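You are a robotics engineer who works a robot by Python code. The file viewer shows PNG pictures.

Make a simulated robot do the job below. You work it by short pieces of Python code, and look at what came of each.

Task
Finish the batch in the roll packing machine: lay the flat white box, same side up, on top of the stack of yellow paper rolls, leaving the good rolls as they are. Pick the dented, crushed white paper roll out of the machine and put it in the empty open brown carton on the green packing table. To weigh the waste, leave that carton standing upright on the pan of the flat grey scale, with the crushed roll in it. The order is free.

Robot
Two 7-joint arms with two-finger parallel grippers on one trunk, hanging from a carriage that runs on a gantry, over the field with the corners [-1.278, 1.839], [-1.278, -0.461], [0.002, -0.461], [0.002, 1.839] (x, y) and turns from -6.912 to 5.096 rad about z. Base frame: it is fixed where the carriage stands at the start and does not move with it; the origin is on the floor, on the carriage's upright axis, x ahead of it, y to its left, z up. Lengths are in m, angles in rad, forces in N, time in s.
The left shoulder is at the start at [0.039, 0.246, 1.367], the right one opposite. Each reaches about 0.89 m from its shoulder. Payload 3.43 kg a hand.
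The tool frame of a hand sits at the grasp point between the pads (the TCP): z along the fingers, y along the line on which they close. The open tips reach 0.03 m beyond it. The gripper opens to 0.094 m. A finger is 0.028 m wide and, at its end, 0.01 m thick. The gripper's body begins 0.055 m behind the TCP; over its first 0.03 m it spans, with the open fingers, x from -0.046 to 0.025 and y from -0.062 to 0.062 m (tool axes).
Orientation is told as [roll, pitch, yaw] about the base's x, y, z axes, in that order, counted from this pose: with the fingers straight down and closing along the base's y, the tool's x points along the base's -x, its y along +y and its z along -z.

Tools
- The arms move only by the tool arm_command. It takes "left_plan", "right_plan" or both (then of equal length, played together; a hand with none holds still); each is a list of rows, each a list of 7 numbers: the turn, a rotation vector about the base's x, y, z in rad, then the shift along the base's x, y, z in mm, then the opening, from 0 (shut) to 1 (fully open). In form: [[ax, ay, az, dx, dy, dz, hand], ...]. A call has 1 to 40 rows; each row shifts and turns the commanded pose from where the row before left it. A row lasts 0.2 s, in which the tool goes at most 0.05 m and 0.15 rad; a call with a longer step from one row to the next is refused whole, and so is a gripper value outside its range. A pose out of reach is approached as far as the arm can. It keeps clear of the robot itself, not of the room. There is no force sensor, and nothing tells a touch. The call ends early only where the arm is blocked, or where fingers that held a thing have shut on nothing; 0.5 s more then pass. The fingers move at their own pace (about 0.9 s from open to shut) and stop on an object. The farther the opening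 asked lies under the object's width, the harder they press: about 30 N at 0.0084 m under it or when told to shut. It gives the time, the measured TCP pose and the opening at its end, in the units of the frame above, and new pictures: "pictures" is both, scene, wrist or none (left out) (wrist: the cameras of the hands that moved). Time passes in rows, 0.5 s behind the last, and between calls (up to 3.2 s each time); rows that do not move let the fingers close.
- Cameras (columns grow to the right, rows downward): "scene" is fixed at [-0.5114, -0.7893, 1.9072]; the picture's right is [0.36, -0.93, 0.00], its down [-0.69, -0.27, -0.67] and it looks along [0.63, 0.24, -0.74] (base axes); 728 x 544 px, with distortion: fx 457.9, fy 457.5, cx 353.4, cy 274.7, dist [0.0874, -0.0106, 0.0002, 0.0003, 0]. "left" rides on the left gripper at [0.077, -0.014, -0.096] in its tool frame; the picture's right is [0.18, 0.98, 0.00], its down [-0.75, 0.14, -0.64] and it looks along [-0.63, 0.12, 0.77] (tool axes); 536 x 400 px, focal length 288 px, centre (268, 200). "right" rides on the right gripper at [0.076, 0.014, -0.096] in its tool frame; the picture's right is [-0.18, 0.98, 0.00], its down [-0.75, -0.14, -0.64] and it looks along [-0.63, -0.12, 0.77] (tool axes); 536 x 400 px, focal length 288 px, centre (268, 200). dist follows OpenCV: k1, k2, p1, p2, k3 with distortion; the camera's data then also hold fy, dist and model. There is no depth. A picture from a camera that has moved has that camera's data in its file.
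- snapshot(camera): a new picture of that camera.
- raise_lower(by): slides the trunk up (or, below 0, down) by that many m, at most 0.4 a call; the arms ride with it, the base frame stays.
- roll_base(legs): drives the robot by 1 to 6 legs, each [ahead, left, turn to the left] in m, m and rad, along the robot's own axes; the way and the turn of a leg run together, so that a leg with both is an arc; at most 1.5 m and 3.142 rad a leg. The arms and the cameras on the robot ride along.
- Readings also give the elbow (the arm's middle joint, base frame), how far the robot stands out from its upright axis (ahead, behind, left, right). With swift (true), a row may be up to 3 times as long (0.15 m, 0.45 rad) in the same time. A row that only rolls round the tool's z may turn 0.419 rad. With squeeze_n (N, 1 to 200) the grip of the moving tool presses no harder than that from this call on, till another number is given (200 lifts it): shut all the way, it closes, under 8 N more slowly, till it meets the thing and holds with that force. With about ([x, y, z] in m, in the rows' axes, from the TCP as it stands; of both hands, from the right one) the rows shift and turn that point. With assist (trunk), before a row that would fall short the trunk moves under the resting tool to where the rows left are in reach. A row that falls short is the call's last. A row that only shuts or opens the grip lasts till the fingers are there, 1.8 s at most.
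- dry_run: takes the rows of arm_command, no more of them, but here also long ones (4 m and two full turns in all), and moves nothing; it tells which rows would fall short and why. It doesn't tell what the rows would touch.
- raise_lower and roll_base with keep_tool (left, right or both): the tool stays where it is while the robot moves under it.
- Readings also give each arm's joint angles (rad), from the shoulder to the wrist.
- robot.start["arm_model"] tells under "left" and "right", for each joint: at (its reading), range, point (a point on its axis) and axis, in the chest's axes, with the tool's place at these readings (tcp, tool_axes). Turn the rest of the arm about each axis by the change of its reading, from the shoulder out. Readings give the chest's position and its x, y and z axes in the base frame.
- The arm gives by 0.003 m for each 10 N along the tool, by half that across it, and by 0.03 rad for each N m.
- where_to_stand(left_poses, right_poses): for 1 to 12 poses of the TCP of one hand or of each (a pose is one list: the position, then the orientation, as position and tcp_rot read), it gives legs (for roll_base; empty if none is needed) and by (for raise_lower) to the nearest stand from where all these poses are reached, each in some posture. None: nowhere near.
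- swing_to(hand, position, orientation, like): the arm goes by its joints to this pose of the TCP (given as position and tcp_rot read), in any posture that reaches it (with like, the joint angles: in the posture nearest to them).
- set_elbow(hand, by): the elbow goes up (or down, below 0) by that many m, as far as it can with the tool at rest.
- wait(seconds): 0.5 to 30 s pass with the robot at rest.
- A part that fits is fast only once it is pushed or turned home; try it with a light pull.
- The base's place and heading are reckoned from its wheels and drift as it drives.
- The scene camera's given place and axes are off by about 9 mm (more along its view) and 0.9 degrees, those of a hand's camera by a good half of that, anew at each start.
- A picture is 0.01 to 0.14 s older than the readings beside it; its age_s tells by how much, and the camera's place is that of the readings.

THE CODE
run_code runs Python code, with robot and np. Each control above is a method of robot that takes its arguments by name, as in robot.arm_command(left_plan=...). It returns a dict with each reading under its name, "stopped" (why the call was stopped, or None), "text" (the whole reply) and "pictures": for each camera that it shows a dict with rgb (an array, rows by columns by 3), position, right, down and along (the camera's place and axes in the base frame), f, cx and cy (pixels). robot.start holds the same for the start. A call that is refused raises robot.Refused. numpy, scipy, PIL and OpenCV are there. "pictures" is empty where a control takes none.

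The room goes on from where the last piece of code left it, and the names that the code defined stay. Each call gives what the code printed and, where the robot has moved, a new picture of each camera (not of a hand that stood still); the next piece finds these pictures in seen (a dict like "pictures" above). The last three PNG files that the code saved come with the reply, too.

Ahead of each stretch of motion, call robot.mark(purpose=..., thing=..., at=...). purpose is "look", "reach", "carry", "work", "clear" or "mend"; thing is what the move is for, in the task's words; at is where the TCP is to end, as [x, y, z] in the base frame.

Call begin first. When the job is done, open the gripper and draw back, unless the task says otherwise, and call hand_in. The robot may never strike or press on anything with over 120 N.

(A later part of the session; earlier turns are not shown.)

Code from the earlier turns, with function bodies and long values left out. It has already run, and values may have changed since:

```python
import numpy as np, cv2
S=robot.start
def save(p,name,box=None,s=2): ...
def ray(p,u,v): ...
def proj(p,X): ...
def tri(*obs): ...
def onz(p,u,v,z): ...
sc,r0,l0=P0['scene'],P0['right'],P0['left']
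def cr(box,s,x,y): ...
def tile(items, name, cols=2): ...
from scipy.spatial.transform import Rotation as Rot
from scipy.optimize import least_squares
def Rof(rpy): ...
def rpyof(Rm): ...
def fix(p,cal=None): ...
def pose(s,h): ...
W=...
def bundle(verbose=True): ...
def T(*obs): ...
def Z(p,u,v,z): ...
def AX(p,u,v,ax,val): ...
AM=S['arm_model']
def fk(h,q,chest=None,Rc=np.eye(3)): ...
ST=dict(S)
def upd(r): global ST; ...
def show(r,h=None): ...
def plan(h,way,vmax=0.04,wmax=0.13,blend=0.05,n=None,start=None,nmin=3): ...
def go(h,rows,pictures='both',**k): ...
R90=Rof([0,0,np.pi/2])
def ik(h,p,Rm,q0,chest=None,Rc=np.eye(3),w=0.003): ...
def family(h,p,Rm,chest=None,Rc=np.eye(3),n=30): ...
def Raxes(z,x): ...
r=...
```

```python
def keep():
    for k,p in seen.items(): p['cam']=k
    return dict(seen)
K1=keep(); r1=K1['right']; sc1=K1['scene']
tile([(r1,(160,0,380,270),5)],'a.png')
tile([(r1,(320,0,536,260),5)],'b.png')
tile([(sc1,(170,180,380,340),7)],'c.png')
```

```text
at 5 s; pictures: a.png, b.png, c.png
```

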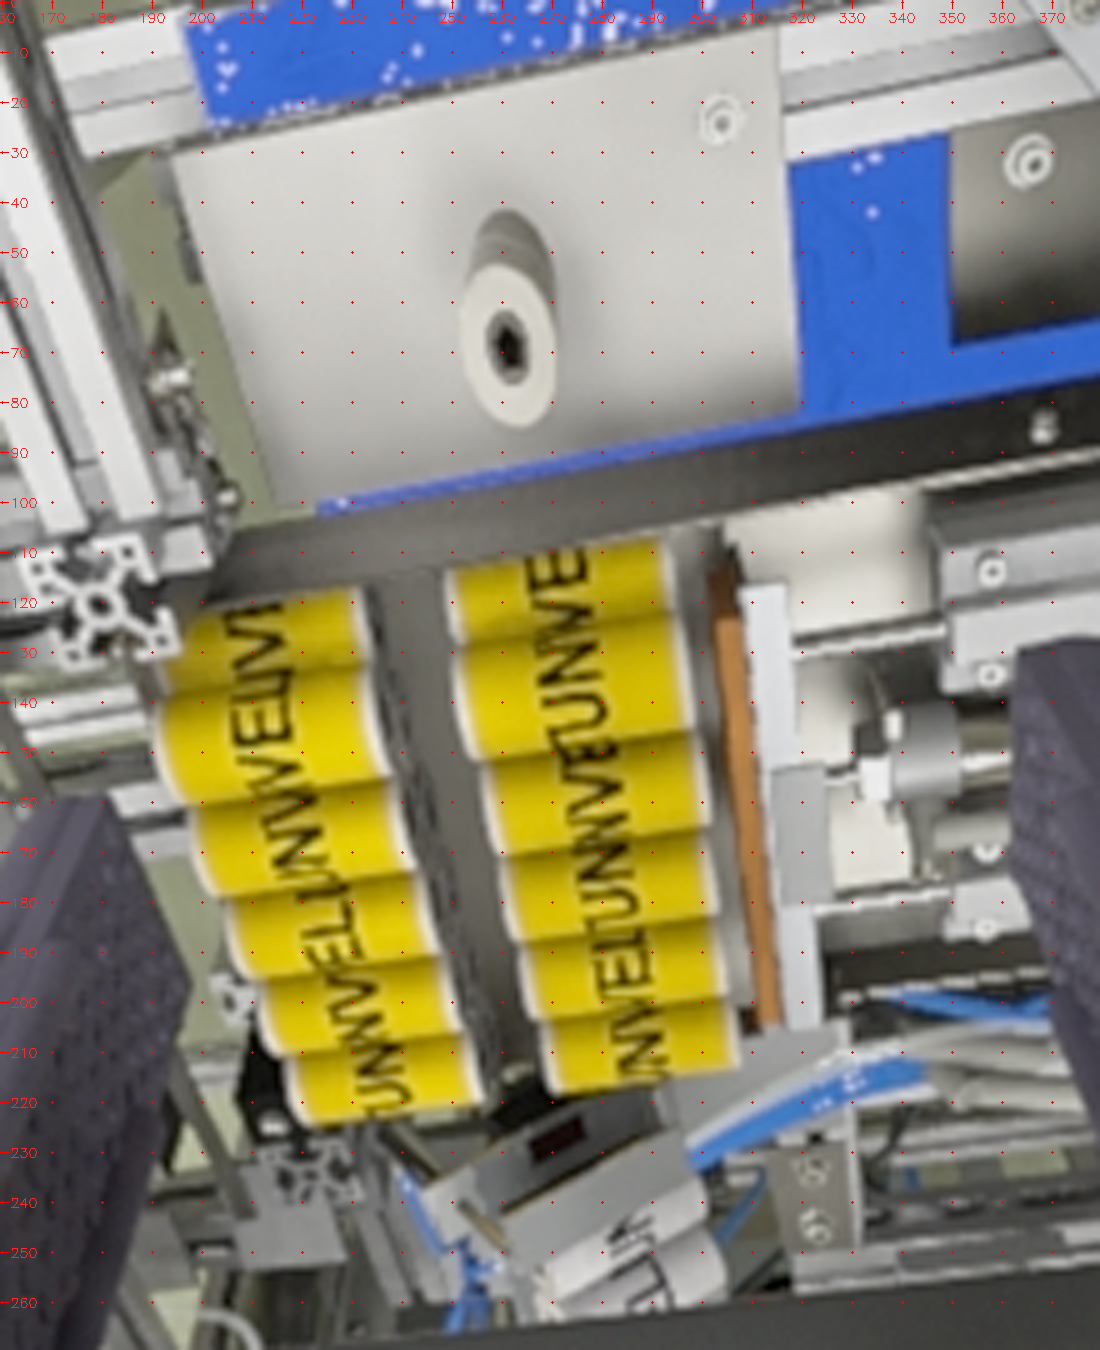

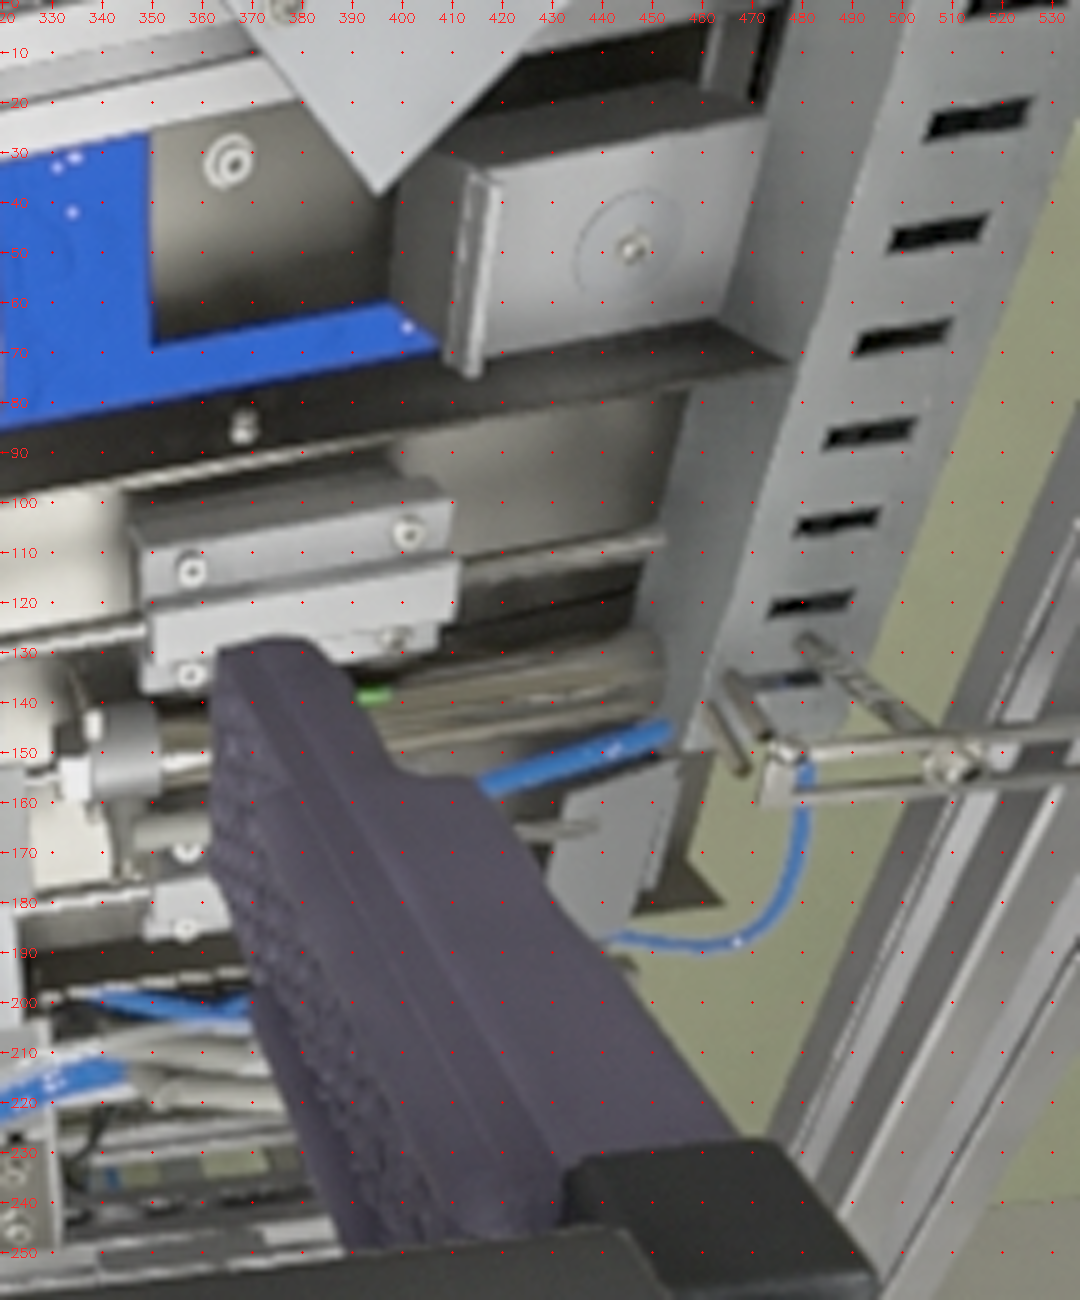

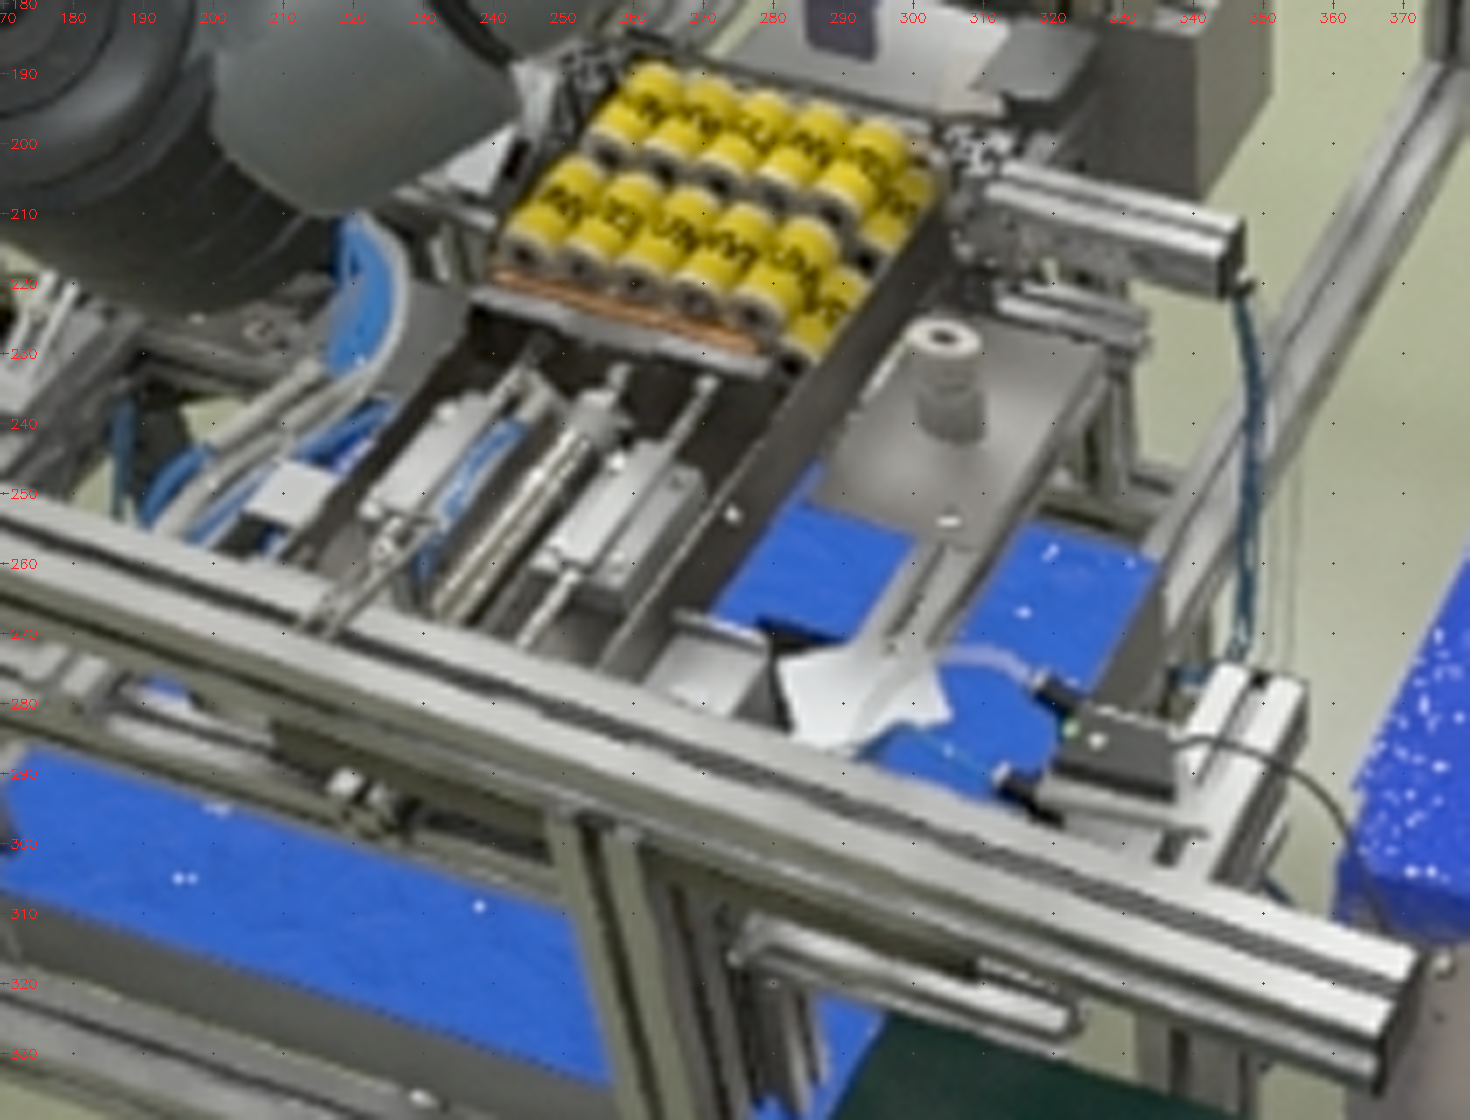

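```python
print('pred',proj(fix(r1),[[0.4712,-0.2499,0.9194],[0.4177,-0.2748,0.8605],[0.5753,-0.2184,0.9397]]))
W['rolltop'].append((r1,261.3,68.7)); W['pscrew'].append((r1,304,23.8)); W['pcorner'].append((r1,319.6,81.5)); W['prof1'].append((r1,179.6,120.5))
W['wallscrew']=[(r1,368.3,85),(sc,274.2,252.8)]
W['prof2']=[(r1,221.5,233.5),(l0,293.8,74)]
W['pushcorner']=[(r1,307.5,117),(r0,*cr((400,30),8,342,208)),(sc,280,231.5)]
W['blk1']=[(r1,358,113.6),(sc,266.5,248)]
W['paper']=[(r1,395,39),(sc,281,274)]
W['rod']=[(r1,477,149.5),(sc,224.5,257.5)]
del W['profend_near']
bundle()
def plane_of(p,a,b):
    o,d1=ray(fix(p),*a);_,d2=ray(fix(p),*b);n=np.cross(d1,d2);return o,n/np.linalg.norm(n)
def on_line(p,a,b,p2,u,v):
    o,n=plane_of(p,a,b);o2,d=ray(fix(p2),u,v);return (o2+d*((o-o2)@n)/(d@n)).round(4)
print('wall top',on_line(sc,(256,273),(285,234.5),r1,320,97.5),on_line(sc,(256,273),(285,234.5),r1,390,88.5))
print('beam far top edge',on_line(sc,(170,249),(372,315),r1,474,225),on_line(sc,(170,249),(372,315),r1,520,120),on_line(sc,(170,249),(372,315),r1,535,103))
print('orange top',T((r1,302,118),(r0,*cr((400,30),8,378,256))))
print('sensor',T((r1,270.5,227.5),(sc,243,203)))
print('white block',T((r1,433,160),(sc,218,249)))
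print('white rolls',T((r1,268,256),(l0,318,23.5)))
tile([(r1,(0,60,200,330),5)],'a.png')
tile([(r1,(400,180,536,400),5)],'b.png')
```

```text
pred [[259.07617203  70.30255824]
 [299.99793193  25.71534487]
 [177.36734151 119.8098458 ]]
rolltop [ 0.4691 -0.2523  0.9215] [0.2 0.3 0.2]
pscrew [ 0.4143 -0.2778  0.8662] [0.8 0.6 0.2]
pcorner [ 0.4003 -0.208   0.8658] [0.4 0.2 0.1]
boxNL [0.5995 0.1445 1.0584] [0.2 0.1]
bolt1 [0.6226 0.0157 1.1884] [0.1 0. ]
bolt2 [ 0.6233 -0.0129  1.1638] [0.2 0.1]
bush1 [ 0.6574 -0.1243  1.0411] [0.2 0.2]
barcorner [ 0.6161 -0.172   1.0273] [0.4 0.5]
profend_far [ 0.5831 -0.3529  0.9335] [0.3 0.3 0.4]
brk_top [ 0.6654 -0.2976  0.9639] [0.1 0.1 0.3]
brk_bot [ 0.6643 -0.2964  0.8599] [0.4 0.2 0.9]
brk_far [ 0.7622 -0.2987  0.9689] [0.2 0.4]
prof1 [ 0.5744 -0.2183  0.9401] [0.3 0.8 0.4]
b1 [ 0.4622 -0.682   0.8207] [0.2 0.3]
b2 [ 0.4612 -0.8777  0.8214] [0.1 0.2]
b3 [ 0.6552 -0.8772  0.8218] [0.2 0.3]
bc1 [ 0.4451 -0.895   0.8065] [0. 0.]
bc2 [ 0.4465 -0.6654  0.8034] [0.1 0.1]
core0 [ 0.4391 -0.1725  0.9317] [0.1 0.2]
core1 [ 0.4383 -0.1422  0.9324] [0.  0.1]
core2 [ 0.4406 -0.1118  0.9297] [0.  0.1]
core3 [ 0.4408 -0.0812  0.9294] [0.1 0.2]
core4 [ 0.5183 -0.1711  0.9289] [0.  0.1]
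core5 [ 0.5199 -0.1411  0.9278] [0.  0.1]
core6 [ 0.5186 -0.1125  0.9291] [0.1 0.3]
core7 [ 0.5179 -0.0843  0.9306] [0.1 0.2]
core8 [ 0.5186 -0.0526  0.9298] [0.  0.1]
wallscrew [ 0.3469 -0.2063  0.9039] [0.1 0.2]
prof2 [ 0.5896 -0.001   0.918 ] [0.1 0.1]
pushcorner [ 0.424  -0.1871  0.9224] [0.2 0.5 0.5]
blk1 [ 0.3584 -0.1716  0.9029] [0.1 0.4]
paper [ 0.3065 -0.2417  0.8638] [0.3 0.8]
rod [ 0.2309 -0.1254  0.957 ] [0.8 3.6]
tipA [0.0129 0.0471 0.0298] [0.3 0.3 0.3 0.6]
tipB [-0.0135  0.0471  0.0295] [0.8 0.8 0.5 1.2]
s1 [ 0.0235  0.0214 -0.0625] [0.2 0.2 0.4 0.3]
s2 [ 0.0235  0.039  -0.0624] [0.1 0.  0.2 0.1]
cor [ 0.0229  0.0466 -0.0538] [0.3 0.4 0.3 0.2]
ft [ 0.4 -0.6]
ft [-0.  -0.8]
ft [-0.8 -0.2]
{'scene': (array([ 0.25,  0.2 , -0.08]), array([ 2.5, -0.8,  9.5])), 'left': (array([ 0.09, -0.08,  0.11]), array([-3.3, -0.4,  4.8])), 'right': (array([ 0.06, -0.39, -0.39]), array([ -2. ,  -3.7, -10.4]))}
wall top [ 0.4069 -0.2077  0.9194] [ 0.3223 -0.1991  0.908 ]
beam far top edge [0.2033 0.0039 0.9598] [ 0.1981 -0.1602  0.9608] [ 0.1939 -0.1807  0.9658]
orange top (array([ 0.4305, -0.1871,  0.9306]), [0.0037, 0.0037])
sensor (array([ 0.5017, -0.0111,  0.9265]), [0.0014, 0.0014])
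white block (array([ 0.2639, -0.0849,  0.9377]), [0.0174, 0.0174])
white rolls (array([0.5097, 0.0071, 0.9717]), [0.0008, 0.0008])
at 5 s; pictures: a.png, b.png
```

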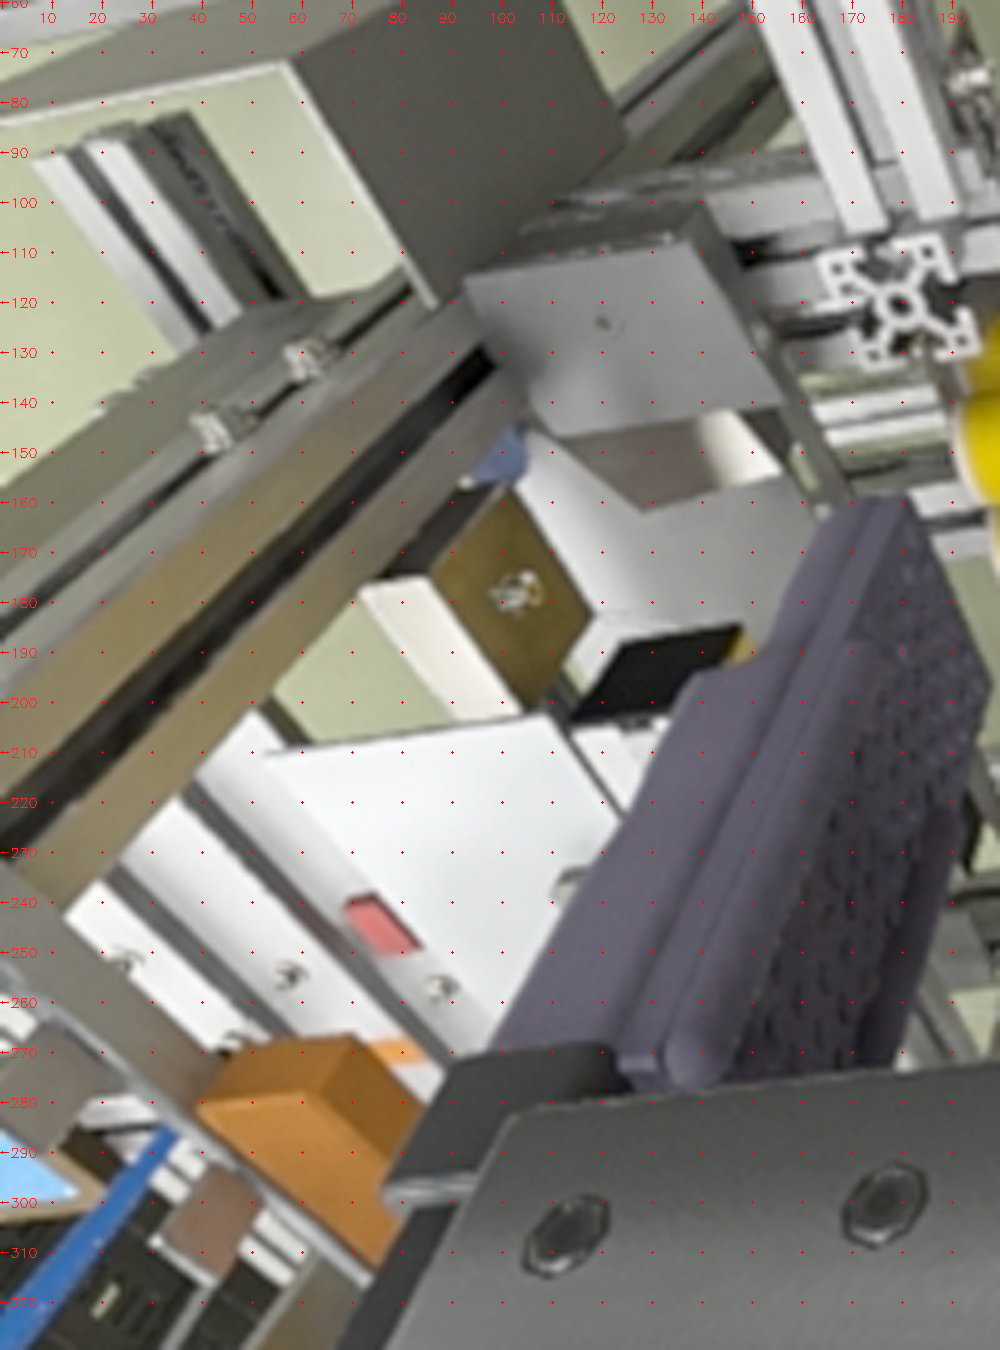

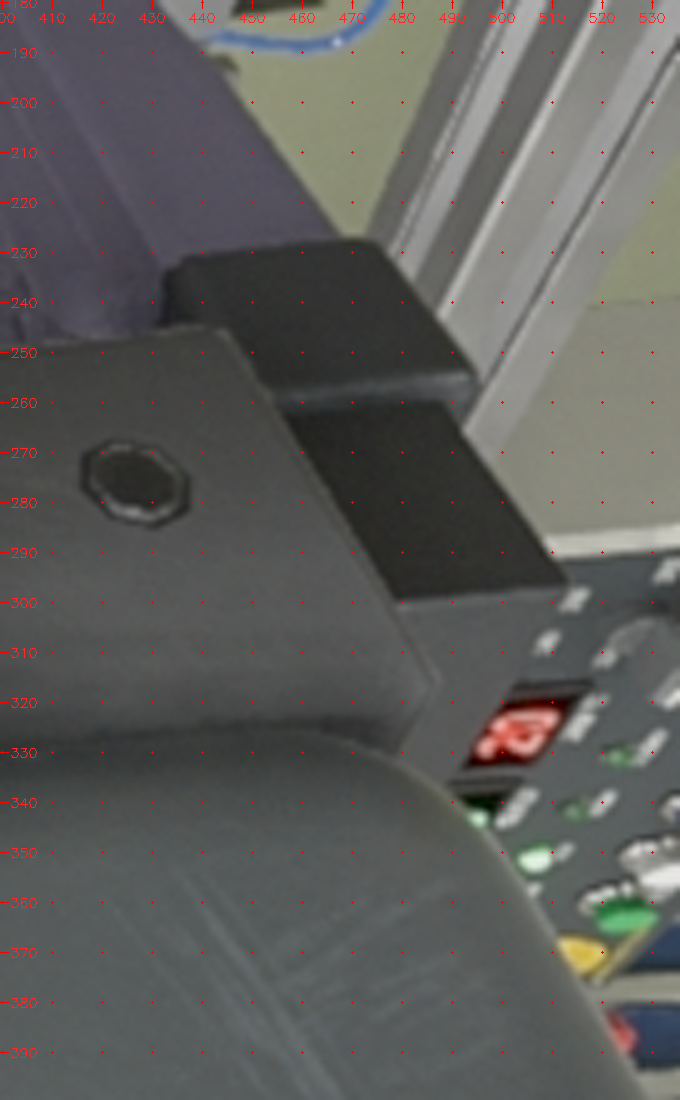

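```python
rows=plan('right',[([0.469,-0.2523,1.02],R90,0.6),([0.469,-0.2523,0.92],R90,0.55)])
t=robot.dry_run(right_plan=rows)['text'];print(t)
if t.startswith('every'):
    r=go('right',rows); S2=dict(ST); r2=r['pictures']['right']
    print(Z(r2,268,200,0.9215))
```

```text
every row is in reach
stopped None | pos [0.4677, -0.2523, 0.9194] rot [0.003, -0.002, 1.573] w 0.0519 q [1.557, 0.674, -2.149, 1.653, -0.988, -0.054, 0.965] elbow [0.3187, -0.4344, 1.3492] chest [-0.0, 0.0003, 1.3661]
[ 0.4711 -0.2579  0.9215]
at 7 s; pictures: scene, right
```

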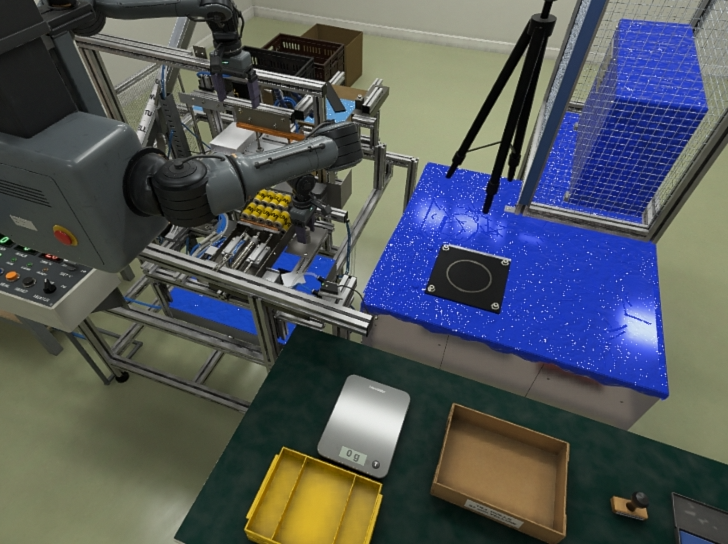

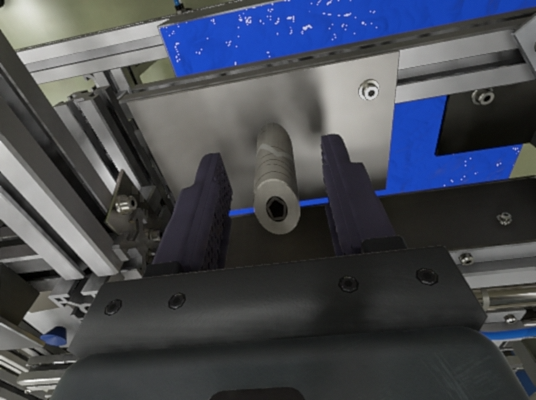

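```python
K2=keep(); sc2=K2['scene']
print(Z(r2,277,209,0.9215))
r=go('right',[[0,0,0,0,0,0,0]],squeeze_n=15)
tile([(sc2,(190,90,330,200),9)],'a.png')
tile([(sc2,(280,70,430,230),7)],'b.png')
tile([(r2,(200,30,536,300),4)],'c.png')
```

```text
[ 0.468  -0.2518  0.9215]
stopped None | pos [0.4679, -0.2528, 0.9196] rot [0.001, -0.002, 1.571] w 0.0209 q [1.557, 0.674, -2.147, 1.655, -0.99, -0.054, 0.967] elbow [0.3209, -0.4371, 1.3464] chest [0.0001, 0.0003, 1.3661]
at 9 s; pictures: scene, right, a.png, b.png, c.png
```

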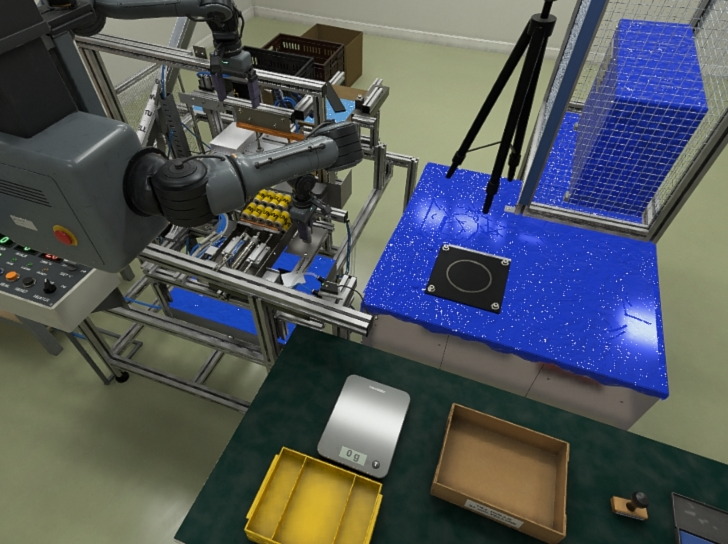

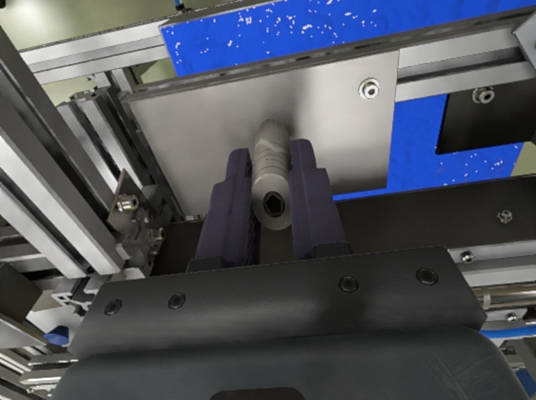

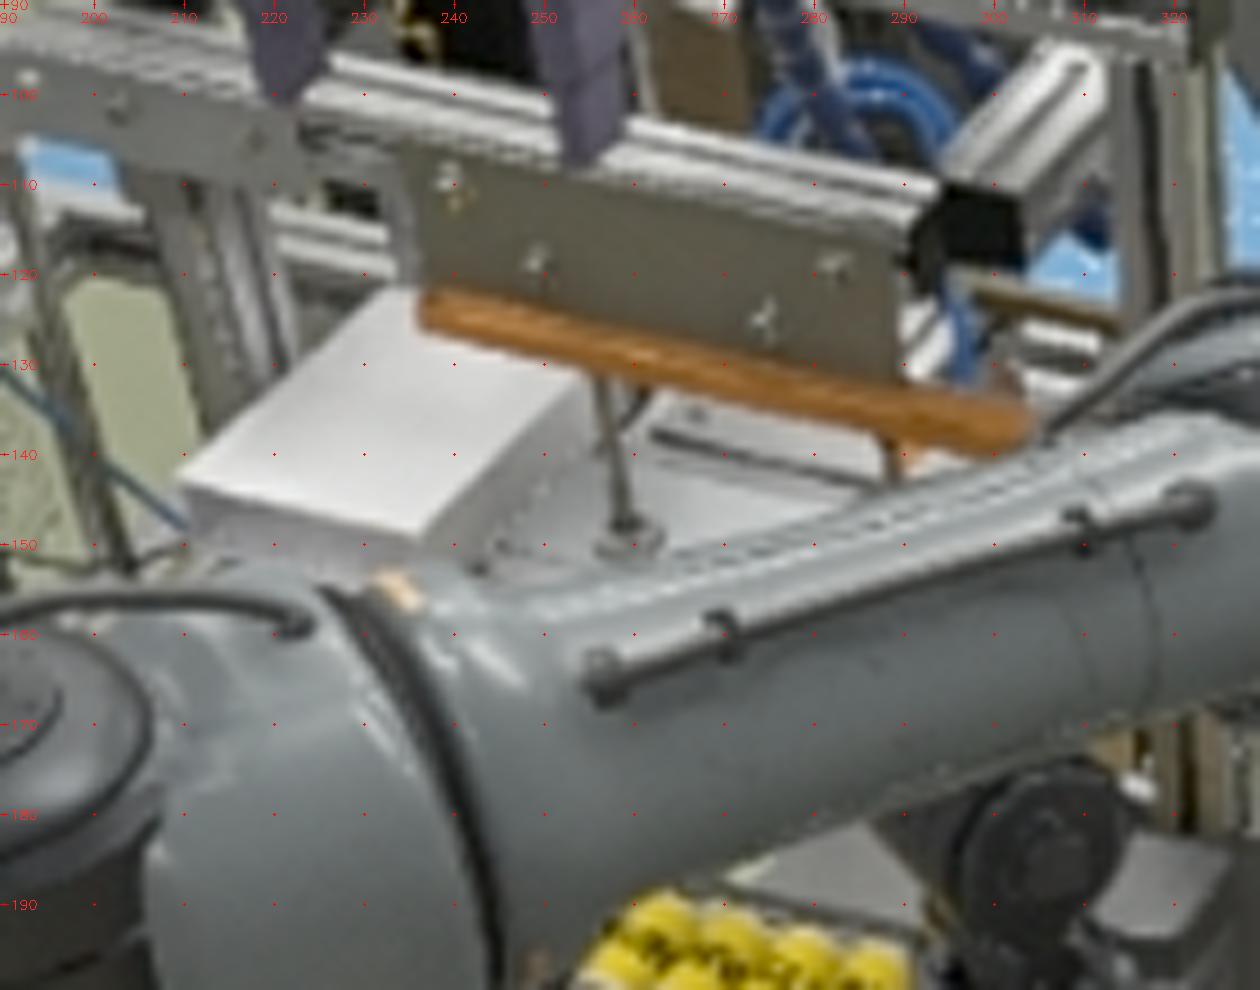

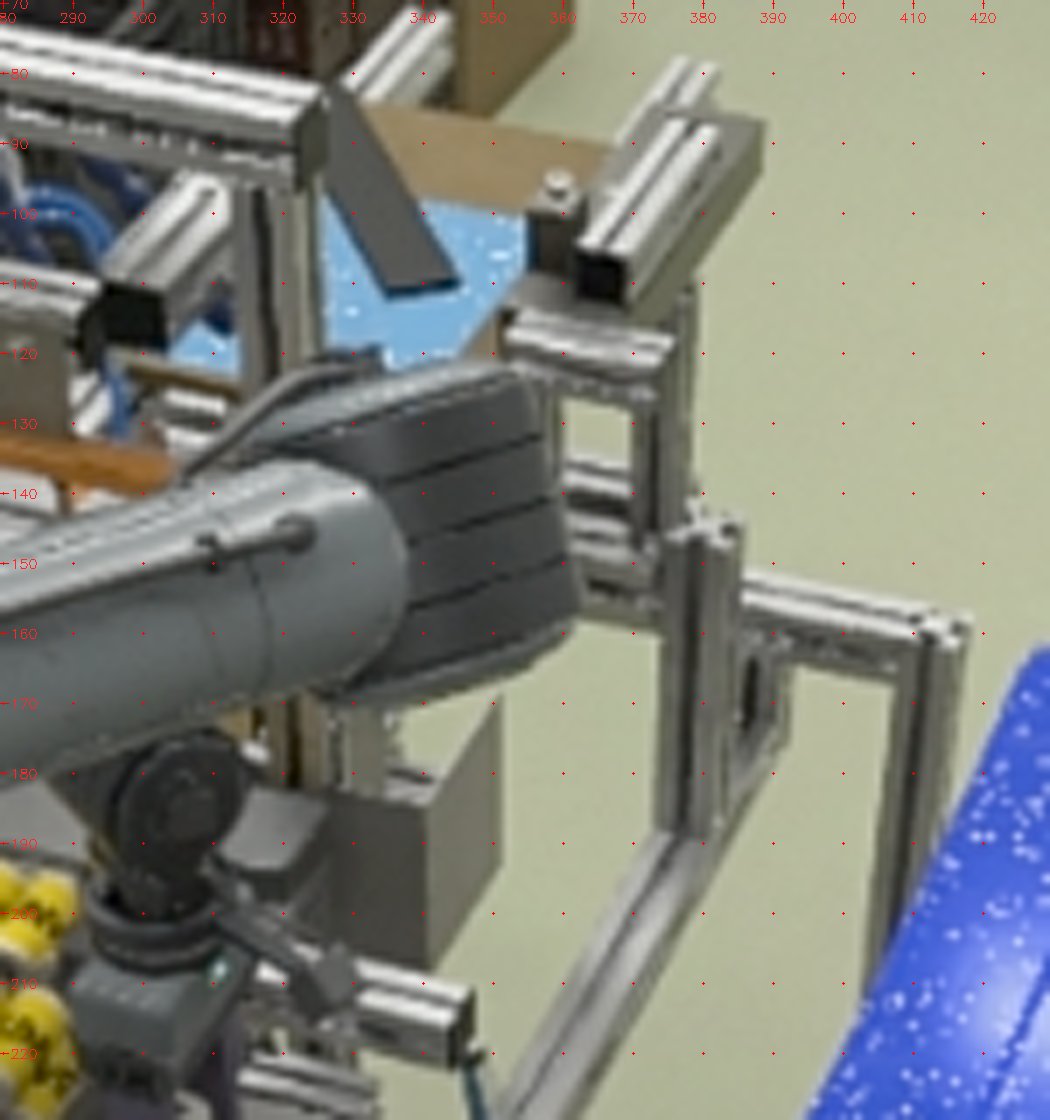

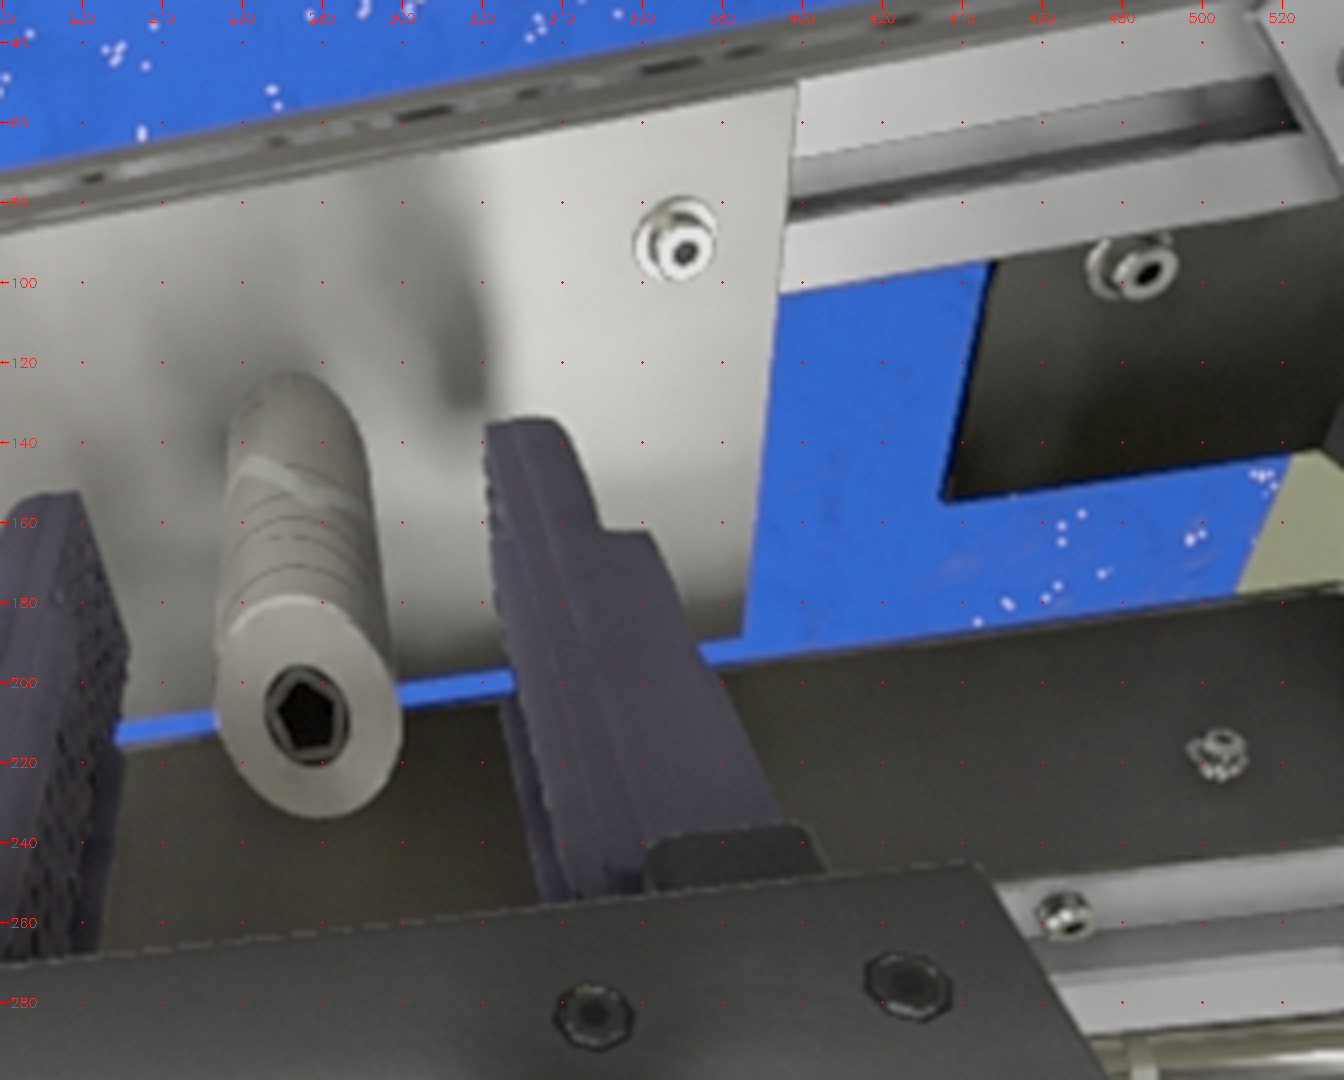

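```python
S3=dict(ST)
W['rolltop'].append((r2,276.3,208)); W['pscrew'].append((r2,371,92.3)); W['pcorner'].append((r2,385.3,188.5)); W['wallscrew'].append((r2,505,216))
W['boxNR']=[(sc2,235.7,149),(l0,334.2,124)]
W['bush2']=[(sc2,259,148),(l0,*cr((80,60),5.5,1127,515))]
bundle()
def Rh(yaw,tilt,cam=1):
    z=np.array([np.cos(yaw)*np.cos(tilt),np.sin(yaw)*np.cos(tilt),-np.sin(tilt)])
    return Raxes(z,cam*np.array([-np.sin(yaw),np.cos(yaw),0]))
def bestq(h,p,Rm,q0,chest,Rc=np.eye(3)):
    lo,hi=np.array(AM[h]['range']).T
    def f(q):
        P,R_=fk(h,q,chest,Rc)
        m=np.minimum(q-lo,hi-q)
        return np.concatenate([P[-1]-p,0.3*Rot.from_matrix(R_@Rm.T).as_rotvec(),0.0003*(q-q0),0.01*np.maximum(0,0.35-m)])
    s=least_squares(f,np.clip(q0,lo+1e-3,hi-1e-3),bounds=(lo,hi),max_nfev=80);q=s.x
    return q,np.linalg.norm(s.fun[:6]),np.minimum(q-lo,hi-q).min()
for ch in ([0,-0.2,1.3666],[-0.1,-0.2,1.3666],[-0.1,-0.3,1.3666],[0,-0.35,1.3666]):
    print(ch);q=np.array([1.59,0.02,-2.4,1.59,-0.8,-1.57,1.8])
    for nm,p,Rm in (('pick',[0.595,0.093,1.045],Rh(0,0)),('place0',[0.405,-0.112,0.985],Rh(0,0.17)),('place45',[0.43,-0.19,0.96],Rh(0.785,0)),('place90',[0.5,-0.22,0.96],Rh(1.57,0))):
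        q,e,m=bestq('left',np.array(p),Rm,q,ch);print('  ',nm,q.round(2),round(e,4),round(m,2),fk('left',q,ch)[0][3].round(2))
```

```text
rolltop [ 0.4683 -0.2523  0.9218] [0.1 0.7 0.4 0.3]
pscrew [ 0.4135 -0.278   0.8708] [1.4 0.4 0.6 0.4]
pcorner [ 0.3999 -0.208   0.8665] [0.4 0.4 0.2 0.1]
boxNL [0.5989 0.1437 1.0593] [0.2 0.1]
bolt1 [0.6225 0.0155 1.1885] [0.2 0.1]
bolt2 [ 0.6232 -0.0129  1.1639] [0.2 0.1]
bush1 [ 0.657  -0.1243  1.0412] [0.1 0.1]
barcorner [ 0.6157 -0.1719  1.0274] [0.5 0.6]
profend_far [ 0.5825 -0.3525  0.9339] [0.3 0.4 0.5]
brk_top [ 0.6648 -0.2974  0.9641] [0.1 0.1 0.3]
brk_bot [ 0.6634 -0.2961  0.8605] [0.4 0.2 0.9]
brk_far [ 0.7629 -0.2981  0.9678] [0.2 0.3]
prof1 [ 0.5739 -0.2183  0.9403] [0.3 0.8 0.4]
b1 [ 0.4621 -0.6812  0.8202] [0.2 0.3]
b2 [ 0.4611 -0.8768  0.8205] [0.1 0.2]
b3 [ 0.6552 -0.8764  0.8206] [0.2 0.3]
bc1 [ 0.445  -0.8941  0.8057] [0. 0.]
bc2 [ 0.4463 -0.6646  0.803 ] [0.1 0.1]
core0 [ 0.439  -0.1722  0.9321] [0.  0.1]
core1 [ 0.4382 -0.142   0.9329] [0.  0.1]
core2 [ 0.4404 -0.1117  0.9304] [0. 0.]
core3 [ 0.4405 -0.0812  0.9302] [0.1 0.1]
core4 [ 0.5179 -0.171   0.9294] [0.  0.1]
core5 [ 0.5194 -0.141   0.9285] [0. 0.]
core6 [ 0.5182 -0.1126  0.9298] [0.1 0.3]
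core7 [ 0.5174 -0.0844  0.9315] [0.  0.1]
core8 [ 0.5181 -0.0529  0.9308] [0.1 0.1]
wallscrew [ 0.3457 -0.2066  0.9025] [0.9 0.8 0.5]
prof2 [ 0.5892 -0.001   0.9174] [0.2 0.2]
pushcorner [ 0.4237 -0.1871  0.923 ] [0.4 0.6 0.5]
blk1 [ 0.3582 -0.1718  0.9034] [0.1 0.3]
paper [ 0.3063 -0.2418  0.8644] [0.2 0.7]
rod [ 0.231  -0.1256  0.9575] [0.8 3.7]
boxNR [0.5989 0.0422 1.0601] [0.3 0.1]
bush2 [ 0.6623 -0.0052  1.0387] [0.4 0.2]
tipA [0.0126 0.047  0.0297] [0.2 0.3 0.2 0.6]
tipB [-0.0138  0.047   0.0295] [0.9 0.9 0.4 1.3]
s1 [ 0.0234  0.0212 -0.0627] [0.1 0.2 0.3 0.2]
s2 [ 0.0234  0.0386 -0.0626] [0.  0.1 0.1 0.1]
cor [ 0.0228  0.0463 -0.054 ] [0.3 0.5 0.2 0.3]
ft [ 0.3 -0.6]
ft [-0.1 -0.9]
ft [-0.7 -0.3]
{'scene': (array([ 0.26,  0.18, -0.01]), array([ 2.4, -0.5, 10.8])), 'left': (array([ 0.22, -0.09,  0.13]), array([-3.2,  0.1,  5.2])), 'right': (array([ 0.17, -0.32, -0.36]), array([-2.1, -3.2, -9.9]))}
[0, -0.2, 1.3666]
   pick [ 1.53  0.36 -2.57  1.67 -1.47 -1.86  2.47] 0.0398 0.0 [0.36 0.15 1.33]
   place0 [ 1.25  0.27 -2.3   2.   -0.75 -2.    1.44] 0.0002 0.0 [0.35 0.11 1.24]
   place45 [ 0.76 -0.4  -1.82  0.5  -0.76 -2.01  1.4 ] 0.0731 0.0 [ 0.24 -0.11  1.14]
   place90 [ 0.85 -0.4  -1.57  0.32 -0.   -2.01  0.72] 0.1161 0.0 [ 0.26 -0.11  1.17]
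[-0.1, -0.2, 1.3666]
   pick [ 1.51  0.22 -2.57  1.44 -1.47 -1.71  2.5 ] 0.1012 0.0 [0.27 0.1  1.32]
   place0 [ 1.35  0.18 -2.28  1.75 -1.13 -1.74  1.83] 0.0 0.26 [0.27 0.08 1.27]
   place45 [ 0.96 -0.2  -2.03  0.88 -0.01 -2.01  0.68] 0.0059 0.0 [ 0.2  -0.05  1.17]
   place90 [ 0.94 -0.4  -1.57  0.31  0.   -2.01  0.63] 0.1212 0.0 [ 0.18 -0.11  1.19]
[-0.1, -0.3, 1.3666]
   pick [ 1.47  0.38 -2.57  1.42 -1.47 -1.84  2.55] 0.1338 0.0 [0.26 0.06 1.31]
   place0 [ 1.46  0.26 -2.52  1.84 -1.23 -1.75  2.15] 0.0002 0.05 [0.27 0.02 1.31]
   place45 [ 1.04  0.09 -2.07  1.2  -0.   -2.01  0.74] 0.0187 0.0 [ 0.23 -0.05  1.18]
   place90 [ 0.94 -0.4  -1.57  0.16  0.   -2.01  0.63] 0.0656 0.0 [ 0.18 -0.21  1.19]
[0, -0.35, 1.3666]
   pick [ 1.45  0.58 -2.57  1.57 -1.47 -2.01  2.55] 0.1019 0.0 [0.33 0.07 1.31]
   place0 [ 1.41  0.48 -2.57  2.09 -1.05 -2.01  1.94] 0.009 0.0 [0.34 0.04 1.29]
   place45 [ 1.08  0.32 -2.18  1.57 -0.   -2.01  0.88] 0.0823 0.0 [ 0.32 -0.02  1.2 ]
   place90 [ 0.85 -0.4  -1.57  0.06 -0.   -2.01  0.73] 0.0313 0.0 [ 0.26 -0.26  1.17]
at 9 s; pictures: none, as the robot has not moved
```

```python
def best(h,p,Rm,ch,n=8,zmin=1.1):
    lo,hi=np.array(AM[h]['range']).T; rng=np.random.default_rng(1); out=[]
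    for i in range(n):
        q,e,m=bestq(h,np.array(p),Rm,rng.uniform(lo,hi)*0.7,ch)
        if e<0.003 and all(np.abs(q-o).max()>0.5 for o in out):
            out.append(q);print('     ',q.round(2),round(m,2),fk(h,q,ch)[0][3].round(2),fk(h,q,ch)[0][4].round(2))
for ch in ([0,-0.15,1.3666],[0,0,1.3666],[0,0.1,1.3666]):
    print(ch)
    for nm,p,Rm in (('pick',[0.595,0.093,1.045],Rh(0,0)),('place90',[0.5,-0.22,0.96],Rh(1.57,0))):
        print('  ',nm);best('right',p,Rm,ch)
for by in (0.15,0.2):
    rows=plan('right',[([0.468,-0.26,1.08],R90,0),([0.3,-0.6,1.12],R90,0),([-0.01,-0.95+by,1.08],R90,0),([-0.02,-0.95+by,0.84],R90,0)])
    print(by,len(rows),robot.dry_run(right_plan=rows)['text'])
```

```text
[0, -0.15, 1.3666]
   pick
   place90
      [ 0.7   0.58 -1.16  1.13 -0.62  0.97  1.97] 0.84 [ 0.24 -0.56  1.15] [ 0.47 -0.45  1.02]
      [ 1.07  0.42 -2.39  0.91  1.22  0.78 -2.96] 0.04 [ 0.31 -0.51  1.19] [ 0.45 -0.47  0.95]
[0, 0, 1.3666]
   pick
      [ 0.53 -0.15 -1.29  1.11  1.16 -0.39  1.89] 0.25 [ 0.22 -0.17  1.09] [0.33 0.08 1.02]
      [ 1.42 -0.18 -2.31  1.3  -0.27 -1.54 -2.15] 0.22 [ 0.36 -0.16  1.3 ] [0.4  0.05 1.11]
   place90
      [ 0.82  0.77 -1.37  0.99 -0.59  1.31  1.95] 0.69 [ 0.24 -0.46  1.19] [ 0.47 -0.43  1.03]
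      [ 0.8   0.59 -1.78  0.66  1.26  1.38 -2.78] 0.2 [ 0.25 -0.41  1.15] [ 0.43 -0.42  0.93]
      [ 0.85  0.66 -1.3   0.79 -1.09  1.33  1.51] 0.37 [ 0.26 -0.43  1.18] [ 0.5  -0.43  1.04]
[0, 0.1, 1.3666]
   pick
      [ 0.31  0.05 -0.99  1.46  0.94 -0.25  1.72] 0.45 [ 0.16 -0.14  1.05] [0.33 0.09 1.03]
   place90
      [ 0.9   0.8  -1.59  0.76 -0.39  1.61  2.07] 0.4 [ 0.24 -0.37  1.21] [ 0.46 -0.41  1.03]
      [ 0.68  0.58 -1.27  0.42  0.97  1.88 -2.92] 0.08 [ 0.24 -0.31  1.14] [ 0.43 -0.39  0.94]
0.15 31 right hand would fall short: row 12, 13, 14, 15, 16, 17, 18, 19, 20, 21, 22, 23, 24 (row 12: joint 3, 5 at its end (1 is at the shoulder); short by 0.037 m and 0.0 rad; another posture of the arm reaches the last pose; with assist the robot looks for a place from which the rows are in reach)
0.2 31 right hand would fall short: row 12, 13, 14, 15, 16, 17, 18, 19, 20, 21, 22, 23, 24 (row 12: joint 3, 5 at its end (1 is at the shoulder); short by 0.027 m and 0.0 rad; another posture of the arm reaches the last pose; with assist the robot looks for a place from which the rows are in reach)
at 9 s; pictures: scene
```

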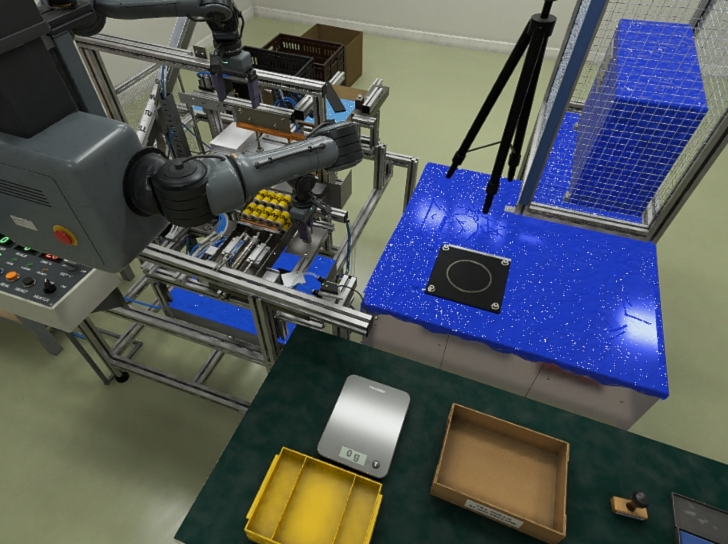

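```python
print('beam end',Z(sc,372,316,0.96),Z(sc,367,327,0.96),'profile',Z(sc,355,277,0.96),'sensor',Z(sc,326,282,0.98))
for zc in (1.10,1.08):
  for mid in ([0.42,-0.62],[0.45,-0.68]):
    rows=plan('right',[([0.468,-0.258,1.03],R90,0),([*mid,zc],R90,0),([0.22,-0.80,zc],R90,0),([-0.01,-0.81,zc-0.02],R90,0)],blend=0.07)
    print(zc,mid,len(rows),robot.dry_run(right_plan=rows)['text'])
```

```text
beam end [ 0.1841 -0.5792  0.96  ] [ 0.1469 -0.5789  0.96  ] profile [ 0.2949 -0.4903  0.96  ] sensor [ 0.233  -0.4305  0.98  ]
1.1 [0.42, -0.62] 27 right hand would fall short: row 16, 17, 18, 19, 20, 21, 22, 23, 24, 25, 26, 27 (row 16: joint 3, 5 at its end (1 is at the shoulder); short by 0.038 m and 0.0 rad; another posture of the arm reaches the last pose; with assist the robot looks for a place from which the rows are in reach)
1.1 [0.45, -0.68] 28 right hand would fall short: row 18, 19, 20, 21, 22, 23, 24, 25, 26, 27, 28 (row 18: joint 3, 5 at its end (1 is at the shoulder); short by 0.006 m and 0.0 rad; another posture of the arm reaches the last pose; with assist the robot looks for a place from which the rows are in reach)
1.08 [0.42, -0.62] 27 right hand would fall short: row 16, 17, 18, 19, 20, 21, 22, 23, 24, 25, 26, 27 (row 16: joint 3, 5 at its end (1 is at the shoulder); short by 0.009 m and 0.0 rad; another posture of the arm reaches the last pose; with assist the robot looks for a place from which the rows are in reach)
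1.08 [0.45, -0.68] 28 right hand would fall short: row 19, 20, 21, 22, 23, 24, 25, 26, 27, 28 (row 19: joint 3, 5 at its end (1 is at the shoulder); short by 0.016 m and 0.0 rad; another posture of the arm reaches the last pose; with assist the robot looks for a place from which the rows are in reach)
at 9 s; pictures: scene
```

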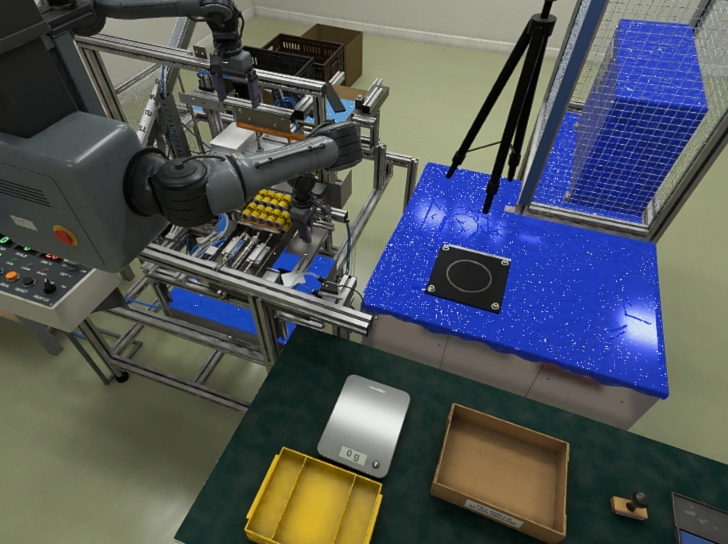

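```python
for zc in (1.05,1.02,0.99):
    rows=plan('right',[([0.468,-0.258,1.05],R90,0),([0.40,-0.62,1.07],R90,0),([0.2,-0.78,zc+0.02],R90,0),([0.0,-0.80,zc],R90,0),([0.0,-0.80,0.85],R90,0)],blend=0.07)
    print(zc,len(rows),robot.dry_run(right_plan=rows)['text'])
rows=plan('right',[([0.40,-0.62,0.95],R90,0),([0.0,-0.80,0.9],R90,0),([0.0,-0.80,0.85],R90,0),([0.0,-0.80,0.92],R90,0),([0.08,-0.80,0.92],R90,0),([0.08,-0.80,0.85],R90,0),([0.08,-0.80,0.9],R90,0),([0.11,-0.49,0.9],R90,0),([0.11,-0.49,0.87],R90,0)],blend=0.02,vmax=0.045)
print(len(rows),robot.dry_run(right_plan=rows)['text'])
family('right',[0.0,-0.80,1.08],R90,n=20)
```

```text
1.05 31 right hand would fall short: row 16, 17, 18, 19, 20, 21, 22, 23, 24, 25 (row 16: joint 3, 5 at its end (1 is at the shoulder); short by 0.03 m and 0.0 rad; another posture of the arm reaches the last pose; with assist the robot looks for a place from which the rows are in reach)
1.02 31 every row is in reach
0.99 30 every row is in reach
35 every row is in reach
   [-0.08  2.14 -1.71  1.45  0.25  0.68  0.09] elbow [ 0.05 -0.55  1.52] margin 0.43
   [ 0.34  2.17 -1.69  1.45 -0.3   0.68 -0.26] elbow [-0.02 -0.54  1.52] margin 0.4
   [ 1.51  2.17 -1.65  1.18 -1.47  0.08 -0.98] elbow [-0.12 -0.54  1.37] margin 0.0
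   [1.65 1.12 1.62 1.18 1.47 0.08 0.84] elbow [ 0.16 -0.56  1.37] margin 0.0
   [2.97 1.01 1.44 1.44 0.37 0.67 0.16] elbow [ 0.06 -0.55  1.52] margin 0.0
at 9 s; pictures: scene
```

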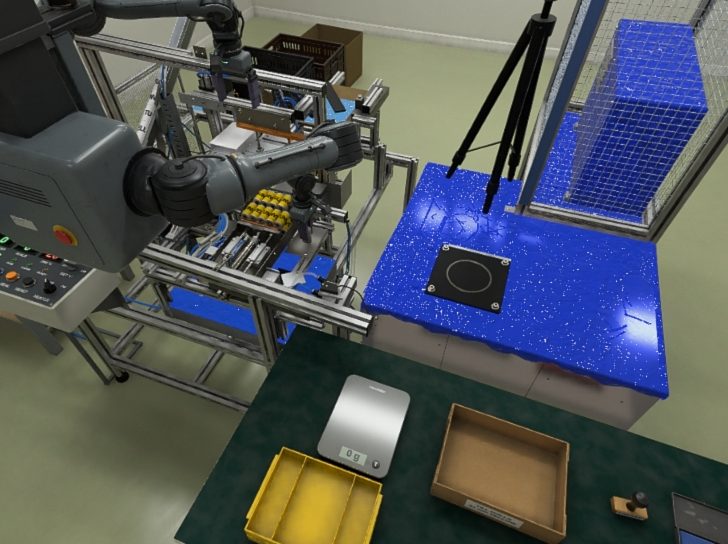

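```python
robot.mark(purpose="carry",thing="crushed white paper roll",at=[0.0,-0.95,0.85])
rows=plan('right',[([0.468,-0.256,1.07],R90,0),([0.41,-0.62,1.07],R90,0),([0.2,-0.785,1.03],R90,0),([0.03,-0.795,1.01],R90,0)],blend=0.07)
t=robot.dry_run(right_plan=rows)['text'];print(t)
if t.startswith('every'):
    r=go('right',rows); S4=dict(ST)
```

```text
every row is in reach
stopped stopped in row 27 (right hand): the held thing left the tool; the commanded pose is now the measured one | pos [0.0327, -0.7943, 1.0109] rot [-0.006, 0.004, 1.568] w 0.0162 q [1.368, 2.075, -1.871, 1.258, -1.133, 0.237, -0.78] elbow [-0.0986, -0.5566, 1.3819] chest [-0.0009, 0.0016, 1.3649]
at 15 s; pictures: scene, right
```

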